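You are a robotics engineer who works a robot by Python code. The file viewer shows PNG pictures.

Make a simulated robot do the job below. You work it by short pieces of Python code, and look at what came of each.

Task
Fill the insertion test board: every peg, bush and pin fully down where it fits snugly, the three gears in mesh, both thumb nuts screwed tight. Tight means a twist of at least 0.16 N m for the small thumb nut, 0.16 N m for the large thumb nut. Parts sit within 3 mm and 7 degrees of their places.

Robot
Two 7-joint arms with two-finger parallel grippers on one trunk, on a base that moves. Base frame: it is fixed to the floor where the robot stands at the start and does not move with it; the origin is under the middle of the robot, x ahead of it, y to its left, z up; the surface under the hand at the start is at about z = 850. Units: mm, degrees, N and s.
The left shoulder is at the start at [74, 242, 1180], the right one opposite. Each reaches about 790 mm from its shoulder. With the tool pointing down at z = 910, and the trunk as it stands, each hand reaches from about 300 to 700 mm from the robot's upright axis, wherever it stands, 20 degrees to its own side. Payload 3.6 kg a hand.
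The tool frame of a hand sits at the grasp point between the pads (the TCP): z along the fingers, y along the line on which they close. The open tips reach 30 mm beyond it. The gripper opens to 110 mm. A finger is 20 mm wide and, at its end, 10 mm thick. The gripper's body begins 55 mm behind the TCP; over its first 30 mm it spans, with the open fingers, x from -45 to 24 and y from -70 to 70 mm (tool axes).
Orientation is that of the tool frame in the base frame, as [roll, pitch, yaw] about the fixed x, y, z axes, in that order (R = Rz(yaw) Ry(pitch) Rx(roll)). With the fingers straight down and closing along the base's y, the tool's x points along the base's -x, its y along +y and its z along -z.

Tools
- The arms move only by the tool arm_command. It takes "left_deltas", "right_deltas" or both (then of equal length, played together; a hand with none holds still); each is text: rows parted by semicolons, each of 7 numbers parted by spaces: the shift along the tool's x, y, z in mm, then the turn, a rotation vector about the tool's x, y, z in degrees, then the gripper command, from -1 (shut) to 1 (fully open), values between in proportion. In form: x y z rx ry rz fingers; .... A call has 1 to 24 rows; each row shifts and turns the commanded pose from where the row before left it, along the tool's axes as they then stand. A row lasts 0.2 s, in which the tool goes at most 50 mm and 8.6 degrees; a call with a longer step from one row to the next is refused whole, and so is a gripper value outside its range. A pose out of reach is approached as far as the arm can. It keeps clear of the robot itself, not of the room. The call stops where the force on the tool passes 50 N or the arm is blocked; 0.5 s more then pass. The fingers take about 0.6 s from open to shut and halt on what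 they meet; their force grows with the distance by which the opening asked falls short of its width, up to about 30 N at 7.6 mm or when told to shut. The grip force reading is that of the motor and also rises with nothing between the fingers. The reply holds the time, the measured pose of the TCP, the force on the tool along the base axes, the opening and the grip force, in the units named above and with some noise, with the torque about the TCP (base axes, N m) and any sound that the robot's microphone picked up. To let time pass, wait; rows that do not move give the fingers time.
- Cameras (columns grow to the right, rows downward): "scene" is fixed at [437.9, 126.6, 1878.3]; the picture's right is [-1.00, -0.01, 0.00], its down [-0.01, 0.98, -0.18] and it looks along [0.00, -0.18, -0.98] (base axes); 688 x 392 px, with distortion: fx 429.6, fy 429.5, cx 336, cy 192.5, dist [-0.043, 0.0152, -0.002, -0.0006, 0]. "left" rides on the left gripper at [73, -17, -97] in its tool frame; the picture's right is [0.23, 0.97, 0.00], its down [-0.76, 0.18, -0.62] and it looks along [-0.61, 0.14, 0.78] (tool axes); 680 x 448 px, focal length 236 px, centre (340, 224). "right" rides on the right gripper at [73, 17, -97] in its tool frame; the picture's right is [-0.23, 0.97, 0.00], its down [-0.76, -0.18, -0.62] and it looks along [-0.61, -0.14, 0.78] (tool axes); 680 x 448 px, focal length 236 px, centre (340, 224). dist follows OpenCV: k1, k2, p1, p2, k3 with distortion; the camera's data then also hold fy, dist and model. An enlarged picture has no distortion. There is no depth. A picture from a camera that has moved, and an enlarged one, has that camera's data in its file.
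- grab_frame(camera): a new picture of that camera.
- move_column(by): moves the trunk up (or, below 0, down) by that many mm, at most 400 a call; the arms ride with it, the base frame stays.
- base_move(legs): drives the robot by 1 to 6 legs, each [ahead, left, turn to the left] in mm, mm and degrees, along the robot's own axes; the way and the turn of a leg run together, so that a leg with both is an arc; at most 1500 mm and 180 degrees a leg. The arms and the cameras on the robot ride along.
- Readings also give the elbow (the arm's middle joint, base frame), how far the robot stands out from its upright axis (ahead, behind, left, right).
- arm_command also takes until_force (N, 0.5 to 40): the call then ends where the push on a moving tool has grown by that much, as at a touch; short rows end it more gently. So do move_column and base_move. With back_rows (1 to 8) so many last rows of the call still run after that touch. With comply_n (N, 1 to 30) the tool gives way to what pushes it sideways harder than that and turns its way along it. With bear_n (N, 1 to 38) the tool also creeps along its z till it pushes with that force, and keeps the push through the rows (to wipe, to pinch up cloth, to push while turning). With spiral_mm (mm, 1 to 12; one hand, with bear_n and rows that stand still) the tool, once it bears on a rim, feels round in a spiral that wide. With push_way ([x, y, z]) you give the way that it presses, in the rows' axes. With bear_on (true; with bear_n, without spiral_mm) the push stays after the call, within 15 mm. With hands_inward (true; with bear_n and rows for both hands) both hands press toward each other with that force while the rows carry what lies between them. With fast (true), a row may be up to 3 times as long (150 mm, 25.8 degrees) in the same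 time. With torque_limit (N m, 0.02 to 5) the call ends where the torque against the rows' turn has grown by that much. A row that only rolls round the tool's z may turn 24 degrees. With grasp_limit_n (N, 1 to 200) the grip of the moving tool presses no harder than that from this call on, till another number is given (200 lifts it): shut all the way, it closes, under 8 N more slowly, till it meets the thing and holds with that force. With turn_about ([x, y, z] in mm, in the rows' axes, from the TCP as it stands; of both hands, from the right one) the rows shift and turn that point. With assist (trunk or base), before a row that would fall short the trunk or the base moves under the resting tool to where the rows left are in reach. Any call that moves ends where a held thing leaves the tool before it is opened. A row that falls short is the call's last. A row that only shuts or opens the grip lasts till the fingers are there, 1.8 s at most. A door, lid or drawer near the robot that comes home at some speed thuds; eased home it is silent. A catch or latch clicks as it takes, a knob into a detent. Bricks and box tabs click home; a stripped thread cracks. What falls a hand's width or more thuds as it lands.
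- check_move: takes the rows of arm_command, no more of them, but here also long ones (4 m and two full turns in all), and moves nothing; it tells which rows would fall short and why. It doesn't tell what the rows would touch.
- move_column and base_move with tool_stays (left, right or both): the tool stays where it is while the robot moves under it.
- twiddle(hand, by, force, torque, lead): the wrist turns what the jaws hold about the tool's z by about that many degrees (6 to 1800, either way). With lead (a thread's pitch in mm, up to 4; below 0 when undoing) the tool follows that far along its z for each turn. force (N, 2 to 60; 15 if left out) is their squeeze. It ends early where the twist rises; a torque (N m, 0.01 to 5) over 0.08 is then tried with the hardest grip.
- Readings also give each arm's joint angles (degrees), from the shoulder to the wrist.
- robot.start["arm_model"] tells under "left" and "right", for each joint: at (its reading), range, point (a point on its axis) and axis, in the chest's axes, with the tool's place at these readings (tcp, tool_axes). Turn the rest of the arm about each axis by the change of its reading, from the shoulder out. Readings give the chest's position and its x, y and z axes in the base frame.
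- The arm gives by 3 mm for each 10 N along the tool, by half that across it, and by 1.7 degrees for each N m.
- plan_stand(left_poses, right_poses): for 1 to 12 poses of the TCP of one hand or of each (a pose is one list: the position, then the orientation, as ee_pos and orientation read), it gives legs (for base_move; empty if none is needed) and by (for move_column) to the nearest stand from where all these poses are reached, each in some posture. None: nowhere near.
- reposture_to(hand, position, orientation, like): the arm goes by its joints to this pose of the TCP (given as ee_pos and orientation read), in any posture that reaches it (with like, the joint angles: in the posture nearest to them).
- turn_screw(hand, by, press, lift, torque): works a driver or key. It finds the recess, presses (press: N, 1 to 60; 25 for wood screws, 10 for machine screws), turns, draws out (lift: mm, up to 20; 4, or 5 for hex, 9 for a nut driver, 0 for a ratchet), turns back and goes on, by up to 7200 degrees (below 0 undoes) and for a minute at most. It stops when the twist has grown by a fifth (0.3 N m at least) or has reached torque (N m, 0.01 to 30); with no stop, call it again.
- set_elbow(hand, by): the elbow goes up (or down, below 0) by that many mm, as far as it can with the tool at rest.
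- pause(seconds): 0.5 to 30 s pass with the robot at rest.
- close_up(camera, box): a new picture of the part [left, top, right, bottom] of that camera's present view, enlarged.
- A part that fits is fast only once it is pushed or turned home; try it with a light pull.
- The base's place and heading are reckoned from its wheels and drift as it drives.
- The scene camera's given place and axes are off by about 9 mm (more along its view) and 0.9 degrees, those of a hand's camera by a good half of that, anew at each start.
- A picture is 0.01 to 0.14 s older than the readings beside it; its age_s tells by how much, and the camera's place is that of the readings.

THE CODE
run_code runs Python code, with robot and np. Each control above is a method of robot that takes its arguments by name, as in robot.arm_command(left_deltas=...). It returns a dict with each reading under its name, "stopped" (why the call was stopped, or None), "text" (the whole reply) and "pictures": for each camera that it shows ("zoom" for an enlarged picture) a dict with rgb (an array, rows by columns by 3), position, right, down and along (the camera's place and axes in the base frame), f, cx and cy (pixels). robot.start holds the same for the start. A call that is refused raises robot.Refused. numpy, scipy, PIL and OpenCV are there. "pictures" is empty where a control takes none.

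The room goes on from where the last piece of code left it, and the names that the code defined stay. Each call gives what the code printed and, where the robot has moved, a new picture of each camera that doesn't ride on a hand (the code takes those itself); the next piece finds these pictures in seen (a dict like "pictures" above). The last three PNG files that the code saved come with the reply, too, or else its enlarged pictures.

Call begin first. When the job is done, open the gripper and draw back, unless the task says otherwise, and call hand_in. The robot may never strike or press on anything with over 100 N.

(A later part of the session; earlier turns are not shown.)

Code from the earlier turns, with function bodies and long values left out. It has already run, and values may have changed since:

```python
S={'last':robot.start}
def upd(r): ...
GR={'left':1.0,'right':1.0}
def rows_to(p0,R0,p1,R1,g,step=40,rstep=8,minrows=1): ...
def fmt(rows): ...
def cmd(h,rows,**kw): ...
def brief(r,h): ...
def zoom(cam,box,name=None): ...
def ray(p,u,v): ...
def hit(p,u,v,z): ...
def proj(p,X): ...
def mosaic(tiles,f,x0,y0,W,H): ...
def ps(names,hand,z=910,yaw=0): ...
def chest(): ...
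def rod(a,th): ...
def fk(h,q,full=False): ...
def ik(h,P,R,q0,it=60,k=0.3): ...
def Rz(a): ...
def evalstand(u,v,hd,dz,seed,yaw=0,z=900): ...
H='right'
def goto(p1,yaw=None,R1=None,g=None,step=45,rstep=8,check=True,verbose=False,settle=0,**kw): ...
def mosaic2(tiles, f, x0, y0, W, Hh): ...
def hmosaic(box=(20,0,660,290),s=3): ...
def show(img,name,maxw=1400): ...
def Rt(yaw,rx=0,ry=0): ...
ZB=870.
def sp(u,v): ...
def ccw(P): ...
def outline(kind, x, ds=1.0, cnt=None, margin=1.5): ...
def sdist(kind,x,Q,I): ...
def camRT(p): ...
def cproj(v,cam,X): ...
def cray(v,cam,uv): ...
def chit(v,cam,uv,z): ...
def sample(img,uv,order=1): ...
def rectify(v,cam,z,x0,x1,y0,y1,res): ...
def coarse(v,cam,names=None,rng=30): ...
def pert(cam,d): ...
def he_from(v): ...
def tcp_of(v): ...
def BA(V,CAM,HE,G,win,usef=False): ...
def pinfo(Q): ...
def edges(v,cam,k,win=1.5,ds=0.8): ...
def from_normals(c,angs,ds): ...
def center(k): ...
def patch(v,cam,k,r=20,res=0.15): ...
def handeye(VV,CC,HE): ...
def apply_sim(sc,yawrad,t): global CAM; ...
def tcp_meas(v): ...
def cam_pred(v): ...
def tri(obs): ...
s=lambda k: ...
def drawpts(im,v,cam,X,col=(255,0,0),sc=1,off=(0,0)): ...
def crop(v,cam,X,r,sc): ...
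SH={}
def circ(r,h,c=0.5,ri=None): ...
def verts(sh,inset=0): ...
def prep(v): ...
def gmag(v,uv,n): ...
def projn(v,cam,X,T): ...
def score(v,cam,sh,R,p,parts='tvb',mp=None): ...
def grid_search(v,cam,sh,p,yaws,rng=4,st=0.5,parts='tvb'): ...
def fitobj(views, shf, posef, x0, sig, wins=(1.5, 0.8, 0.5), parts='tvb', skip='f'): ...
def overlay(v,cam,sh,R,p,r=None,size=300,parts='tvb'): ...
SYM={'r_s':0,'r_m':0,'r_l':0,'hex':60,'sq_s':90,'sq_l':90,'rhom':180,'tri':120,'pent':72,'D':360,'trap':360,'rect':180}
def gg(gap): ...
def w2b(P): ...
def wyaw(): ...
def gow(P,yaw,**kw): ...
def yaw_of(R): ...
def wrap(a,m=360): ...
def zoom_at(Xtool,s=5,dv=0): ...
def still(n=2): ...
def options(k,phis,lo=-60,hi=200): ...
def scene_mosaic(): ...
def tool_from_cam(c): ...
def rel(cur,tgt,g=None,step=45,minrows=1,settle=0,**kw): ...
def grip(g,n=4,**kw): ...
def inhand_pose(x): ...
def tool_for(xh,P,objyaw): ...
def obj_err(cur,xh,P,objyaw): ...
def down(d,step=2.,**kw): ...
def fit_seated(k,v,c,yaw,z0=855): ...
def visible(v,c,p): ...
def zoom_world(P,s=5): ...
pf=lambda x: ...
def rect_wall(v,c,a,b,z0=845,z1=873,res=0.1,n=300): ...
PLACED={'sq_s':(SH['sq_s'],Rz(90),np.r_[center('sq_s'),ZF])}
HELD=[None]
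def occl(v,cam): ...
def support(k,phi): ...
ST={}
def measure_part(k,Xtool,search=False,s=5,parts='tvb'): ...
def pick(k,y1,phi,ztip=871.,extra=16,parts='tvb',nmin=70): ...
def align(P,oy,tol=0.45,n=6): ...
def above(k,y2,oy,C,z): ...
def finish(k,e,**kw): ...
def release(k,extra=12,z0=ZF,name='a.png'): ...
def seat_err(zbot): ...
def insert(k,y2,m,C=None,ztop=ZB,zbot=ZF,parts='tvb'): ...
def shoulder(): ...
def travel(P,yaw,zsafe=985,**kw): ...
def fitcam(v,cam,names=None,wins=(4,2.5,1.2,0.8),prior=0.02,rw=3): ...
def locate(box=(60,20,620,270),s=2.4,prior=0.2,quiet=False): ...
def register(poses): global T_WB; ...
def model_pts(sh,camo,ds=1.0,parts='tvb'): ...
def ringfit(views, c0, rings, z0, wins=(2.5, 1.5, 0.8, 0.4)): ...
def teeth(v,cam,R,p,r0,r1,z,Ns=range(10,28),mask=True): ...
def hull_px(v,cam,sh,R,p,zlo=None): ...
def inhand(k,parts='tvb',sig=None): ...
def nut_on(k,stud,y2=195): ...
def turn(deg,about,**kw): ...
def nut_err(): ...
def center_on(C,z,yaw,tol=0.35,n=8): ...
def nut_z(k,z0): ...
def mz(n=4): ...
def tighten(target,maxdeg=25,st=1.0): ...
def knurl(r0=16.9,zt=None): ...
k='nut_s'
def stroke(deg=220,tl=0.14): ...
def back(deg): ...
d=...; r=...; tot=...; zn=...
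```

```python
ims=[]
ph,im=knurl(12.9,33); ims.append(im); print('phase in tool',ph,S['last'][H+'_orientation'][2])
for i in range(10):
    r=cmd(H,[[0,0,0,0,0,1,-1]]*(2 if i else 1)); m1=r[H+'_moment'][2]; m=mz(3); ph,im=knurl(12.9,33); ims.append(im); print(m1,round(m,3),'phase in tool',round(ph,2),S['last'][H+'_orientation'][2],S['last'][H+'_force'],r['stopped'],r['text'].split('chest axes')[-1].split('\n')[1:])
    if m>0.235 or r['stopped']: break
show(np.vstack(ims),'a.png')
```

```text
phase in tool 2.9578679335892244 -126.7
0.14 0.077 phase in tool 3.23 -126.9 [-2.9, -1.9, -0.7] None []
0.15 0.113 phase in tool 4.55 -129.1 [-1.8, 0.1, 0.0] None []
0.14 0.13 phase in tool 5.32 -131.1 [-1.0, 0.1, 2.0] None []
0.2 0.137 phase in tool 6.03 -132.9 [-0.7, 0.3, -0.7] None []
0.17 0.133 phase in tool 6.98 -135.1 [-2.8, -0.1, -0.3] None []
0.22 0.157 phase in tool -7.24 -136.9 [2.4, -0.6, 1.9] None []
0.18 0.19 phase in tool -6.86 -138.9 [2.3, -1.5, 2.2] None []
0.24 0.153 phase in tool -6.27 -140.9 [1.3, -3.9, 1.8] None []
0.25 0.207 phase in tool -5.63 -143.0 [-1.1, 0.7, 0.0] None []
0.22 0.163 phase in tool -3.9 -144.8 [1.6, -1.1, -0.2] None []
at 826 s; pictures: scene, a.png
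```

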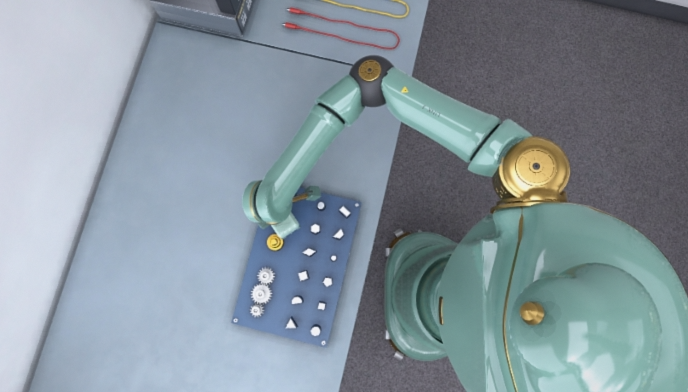

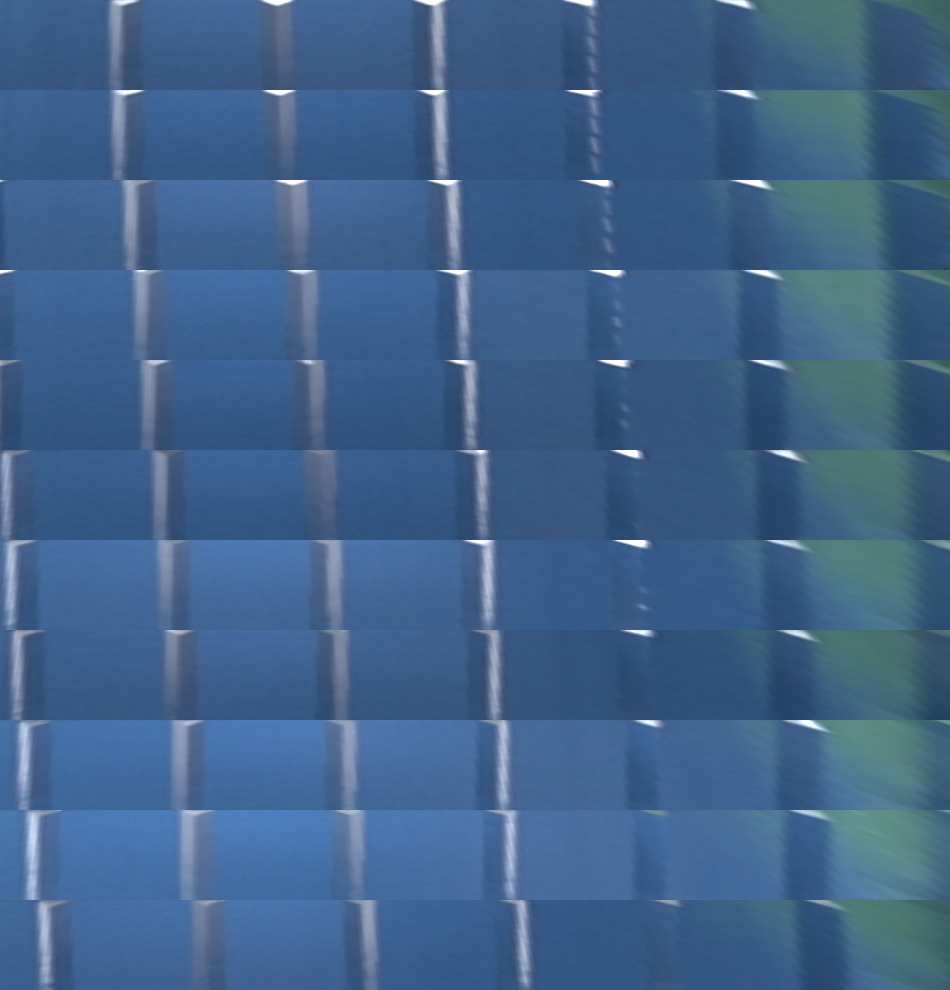

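```python
ph0=ph; y0=S['last'][H+'_orientation'][2]
for i in range(5):
    r=cmd(H,[[0,0,0,0,0,2,-1]]*2,torque_limit=0.2); m1=r[H+'_moment'][2]; m=mz(2); ph,im=knurl(12.9,33); y=S['last'][H+'_orientation'][2]
    print(m1,round(m,3),'hand turned',round(wrap(y0-y),1),'nut turned',round(wrap(y0-y)-wrap(ph-ph0,15),1),r['stopped'],r['text'].split('chest axes')[-1].split('\n')[1:]); ph0,y0=ph,y
    if m1>=0.29 or r['stopped']: break
```

```text
0.2 0.21 hand turned 4.2 nut turned 2.3 None []
0.14 0.125 hand turned 4.0 nut turned -0.0 None []
0.19 0.18 hand turned 4.2 nut turned -0.2 None []
0.23 0.255 hand turned 3.8 nut turned 0.1 None []
0.25 0.22 hand turned 3.7 nut turned 1.1 None []
at 835 s; pictures: scene, 1891_zoom.png, 1895_zoom.png, 1899_zoom.png
```

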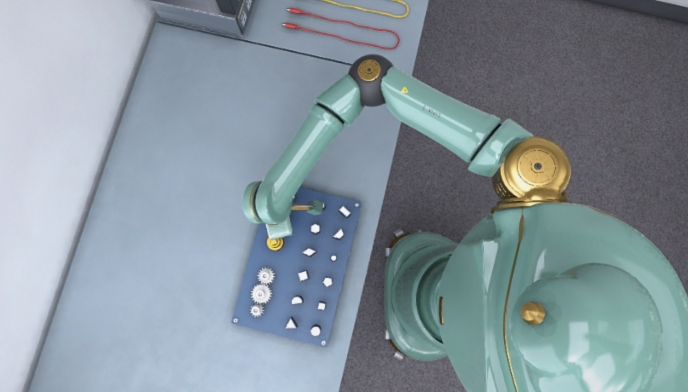

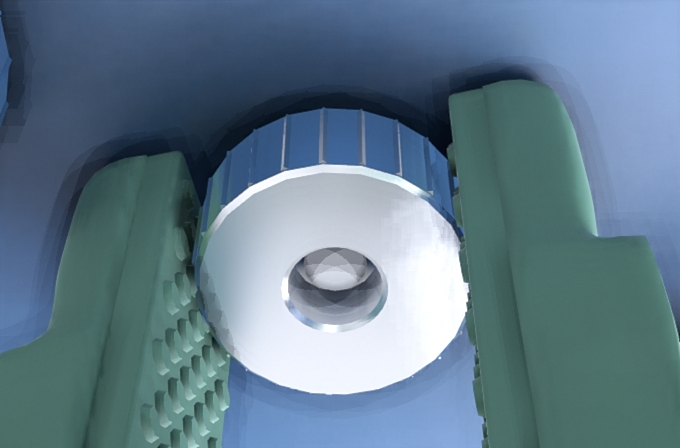

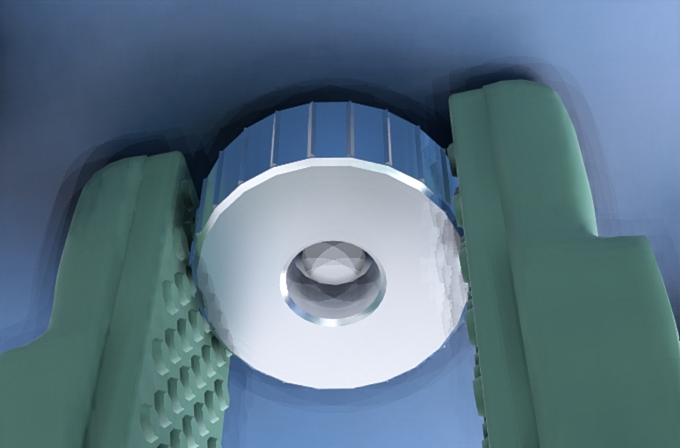

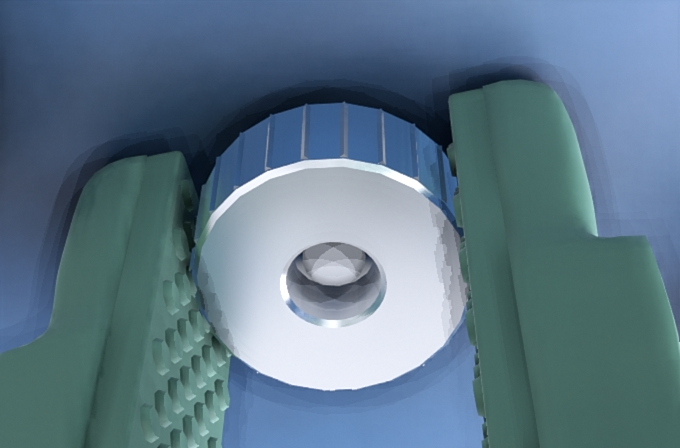

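```python
r=grip(gg(34),3); brief(r,H); PLACED[k]=(SH[k],np.eye(3),np.r_[ST['C'],ZB]); r=down(-60,step=15); brief(r,H)
FV=[]
for P,yw in [([490,40,1000],0),([520,170,1000],-15),([560,60,1005],100),([560,150,1005],170),([560,20,1005],185),([620,90,1005],10)]:
    travel(np.r_[P[:2],0],yw,zsafe=1000,g=1); gow(P,yw,settle=2); vb=hmosaic((20,0,660,290),3); c0=cam_pred(vb); cb,E,m=fitcam(vb,c0,wins=(2,1,0.5),prior=0.2,rw=8); print(cb[1]-c0[1],len(E),round(m,3)); FV.append((vb,cb))
def vis2(v,c,P):
    prep(v); u=cproj(v,c,P); h,w=v['rgb'].shape[:2]
    return 50<u[0]<w-50 and 50<u[1]<h-50 and v['fing'][int(u[1])-25:int(u[1])+25,int(u[0])-25:int(u[0])+25].max()<0.5
ims=[]
for k2,(sh,R,p) in PLACED.items():
    vs=[(v,c) for v,c in FV if vis2(v,c,p+[0,0,sh['h']])]
    pf=lambda x:(Rz(x[3])@R,p+x[:3])
    x,q=fitobj(vs,lambda x:sh,pf,[0,0,0.5,0],[1,1,2,2 if SYM[k2] else .01],wins=(2,1.2,0.7,0.5),parts='t',skip=''); print('%-7s'%k2,len(vs),'dx dy dz dyaw',x,q)
show(np.vstack([FV[0][0]['rgb'],FV[3][0]['rgb']]),'a.png')
```

```text
right t 835.8 pos [563.0, -4.8, 902.9] ori [179.9, 0.5, -165.3] F [0.0, 0.4, 0.3] M [-0.02, 0.01, -0.02] gap 33.9 gf 0.0 stop: None
right t 837.0 pos [561.3, -5.4, 964.1] ori [180.0, 0.6, -165.4] F [0.4, -0.4, 0.7] M [-0.02, -0.03, 0.0] gap 33.9 gf 0.0 stop: None
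[-1.02 -0.33 -0.18] 14 0.03
[-1.05  1.5  -0.35] 14 0.036
[-0.9  -0.14 -0.45] 14 0.056
[0.52 0.57 0.46] 13 0.049
[-0.53 -0.02  0.21] 14 0.059
[-0.48 -0.49 -0.53] 3 0.059
sq_s    4 dx dy dz dyaw [ 0.17  0.09  0.   -0.11] (179, 0.44)
pent    4 dx dy dz dyaw [ 0.07 -0.12 -0.06  0.25] (189, 0.36)
D       5 dx dy dz dyaw [0.3  0.18 0.13 0.84] (183, 0.42)
tri     4 dx dy dz dyaw [-0.42  0.31 -0.15  0.34] (244, 0.56)
hex     5 dx dy dz dyaw [-0.19 -0.17 -0.03  0.15] (260, 0.34)
r_m     4 dx dy dz dyaw [0.14 0.04 0.11 0.  ] (192, 0.42)
r_s     4 dx dy dz dyaw [-0.27 -0.17 -0.06 -0.  ] (190, 0.34)
r_l     4 dx dy dz dyaw [-0.01  0.19  0.2  -0.  ] (188, 0.43)
trap    4 dx dy dz dyaw [-0.25  0.02 -0.11  0.79] (247, 0.35)
rhom    4 dx dy dz dyaw [ 0.32 -0.06 -0.02  0.28] (226, 0.34)
rect    4 dx dy dz dyaw [ 0.25 -0.14 -0.15 -0.19] (252, 0.5)
sq_l    4 dx dy dz dyaw [ 0.09  0.28 -0.15  0.19] (251, 0.33)
bush_l  6 dx dy dz dyaw [-0.15  0.29  0.15 -0.  ] (681, 0.51)
bush_s  6 dx dy dz dyaw [-0.17  0.39 -0.12  0.  ] (498, 0.44)
pin     6 dx dy dz dyaw [-0.27  0.64  0.01  0.  ] (281, 0.45)
gear_l  5 dx dy dz dyaw [-0.09  0.26 -0.13 -0.  ] (898, 0.45)
gear_m  6 dx dy dz dyaw [ 0.12  0.23 -0.2   0.  ] (925, 0.44)
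gear_s  5 dx dy dz dyaw [-0.11  0.22 -0.15 -0.  ] (628, 0.45)
nut_l   4 dx dy dz dyaw [-0.04  0.    0.18  0.  ] (339, 0.49)
nut_s   5 dx dy dz dyaw [-0.03 -0.17 -0.01  0.  ] (384, 0.59)
at 856 s; pictures: scene, a.png
```

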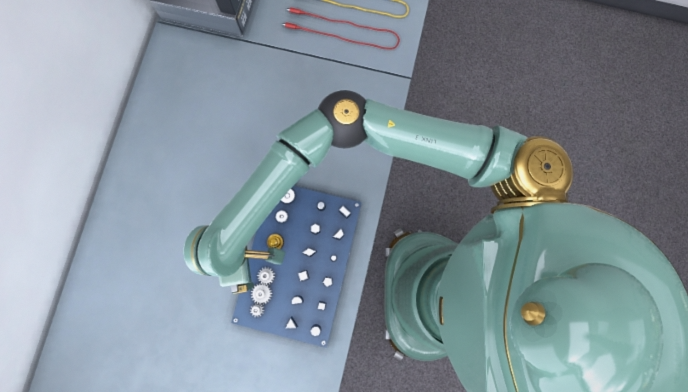

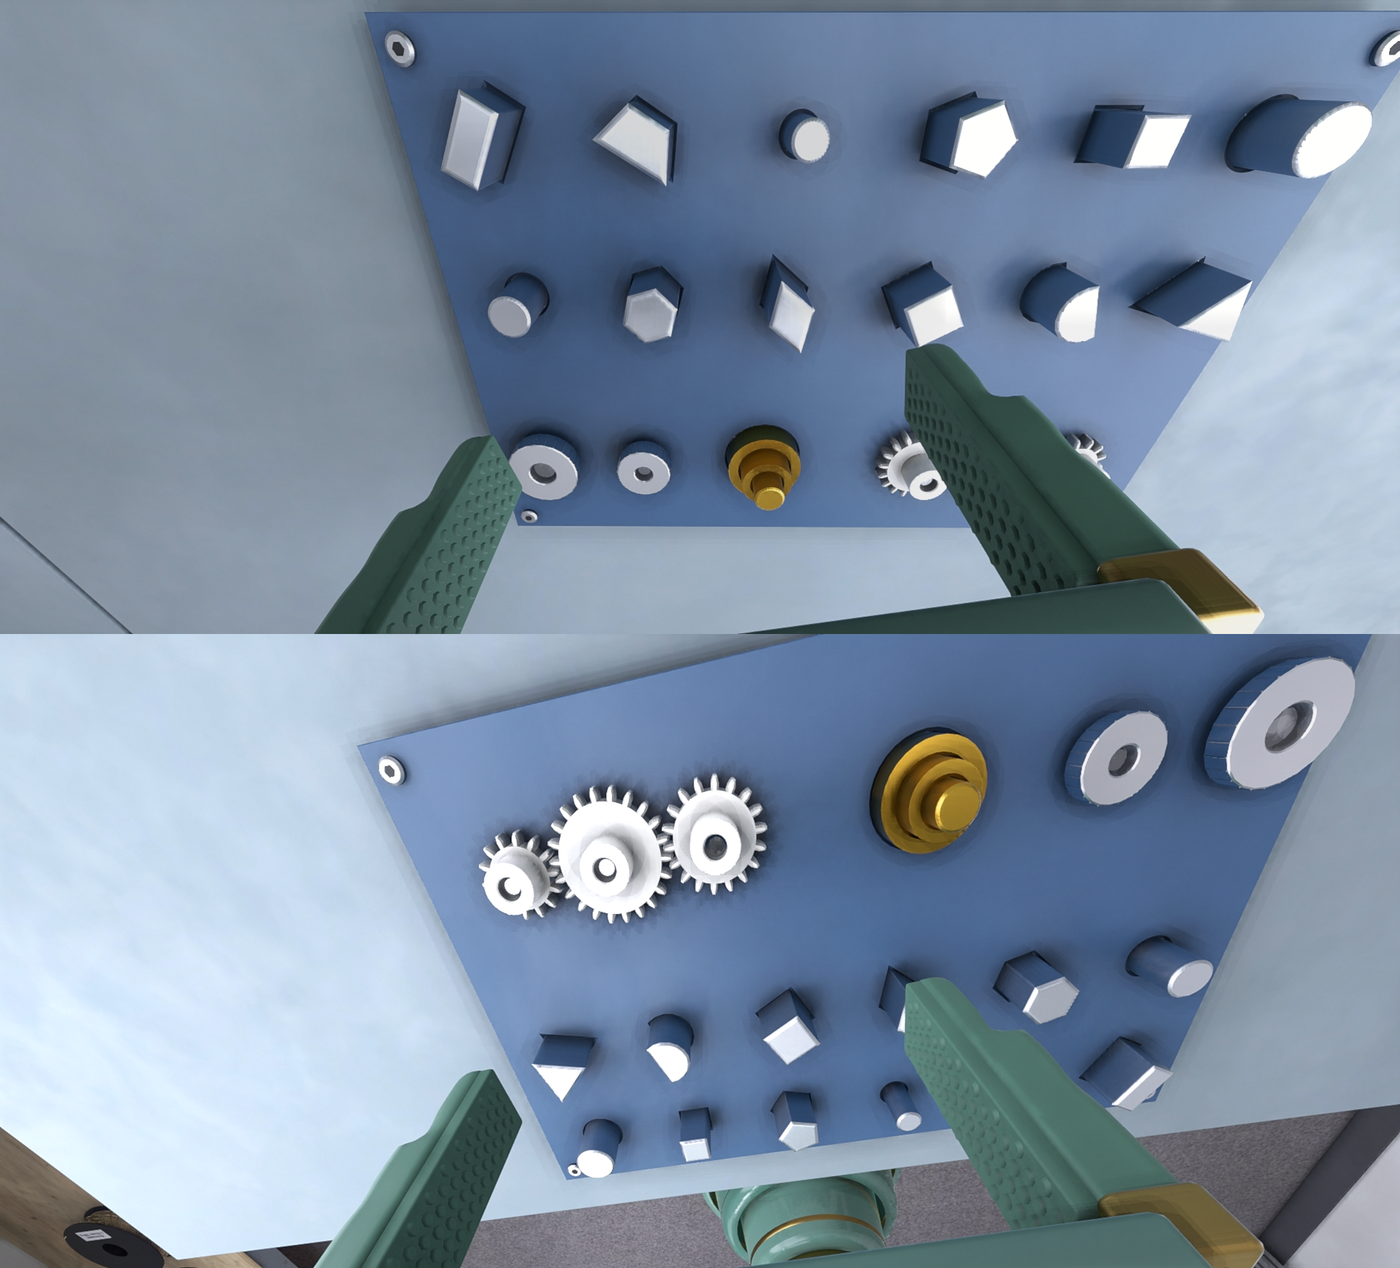

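```python
gow([560,-100,1100],0,g=1); r=gow([400,-330,1130],-20,settle=2); brief(r,H)
r=upd(robot.pause(seconds=2))
tiles=[zoom('scene',[x,y,x+118,y+66]) for y in (170,230,290) for x in (225,255)]
show(mosaic2(tiles,429.6*6,(225-336)*6,(170-192.5)*6,148*6,186*6),'a.png')
```

```text
right t 860.2 pos [398.3, -331.7, 1133.5] ori [-180.0, -0.2, 159.6] F [-0.4, -0.1, 0.0] M [0.01, -0.01, -0.01] gap 109.7 gf 0.0 stop: None
at 862 s; pictures: scene, a.png
```

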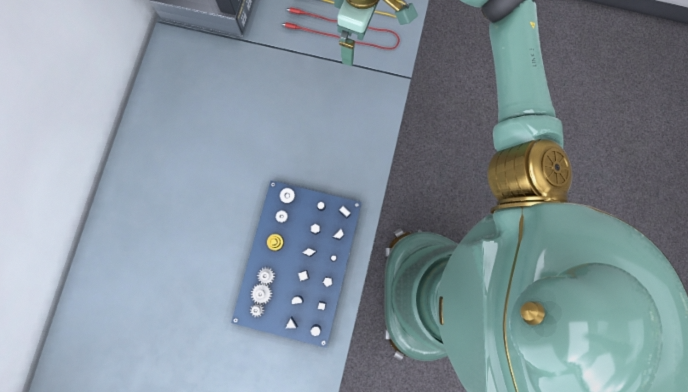

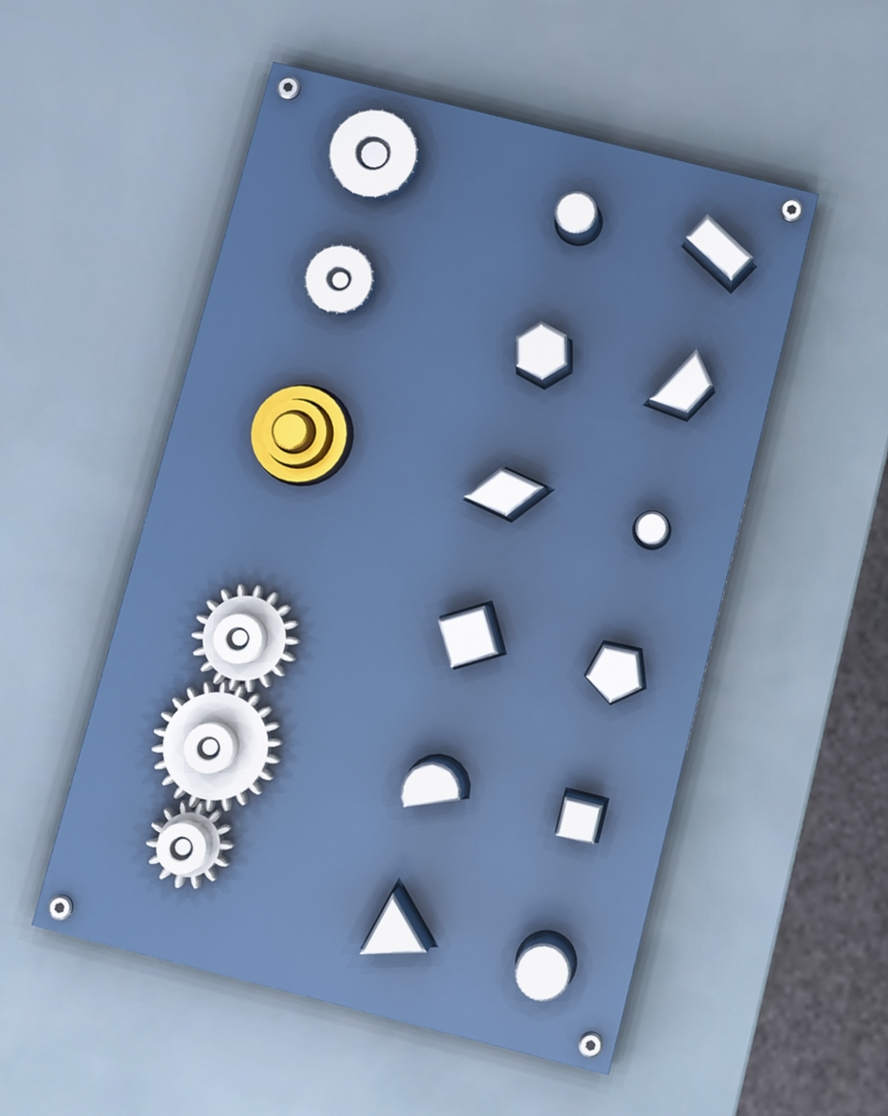

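Request:
hand_in()

```text
Handed in.
```

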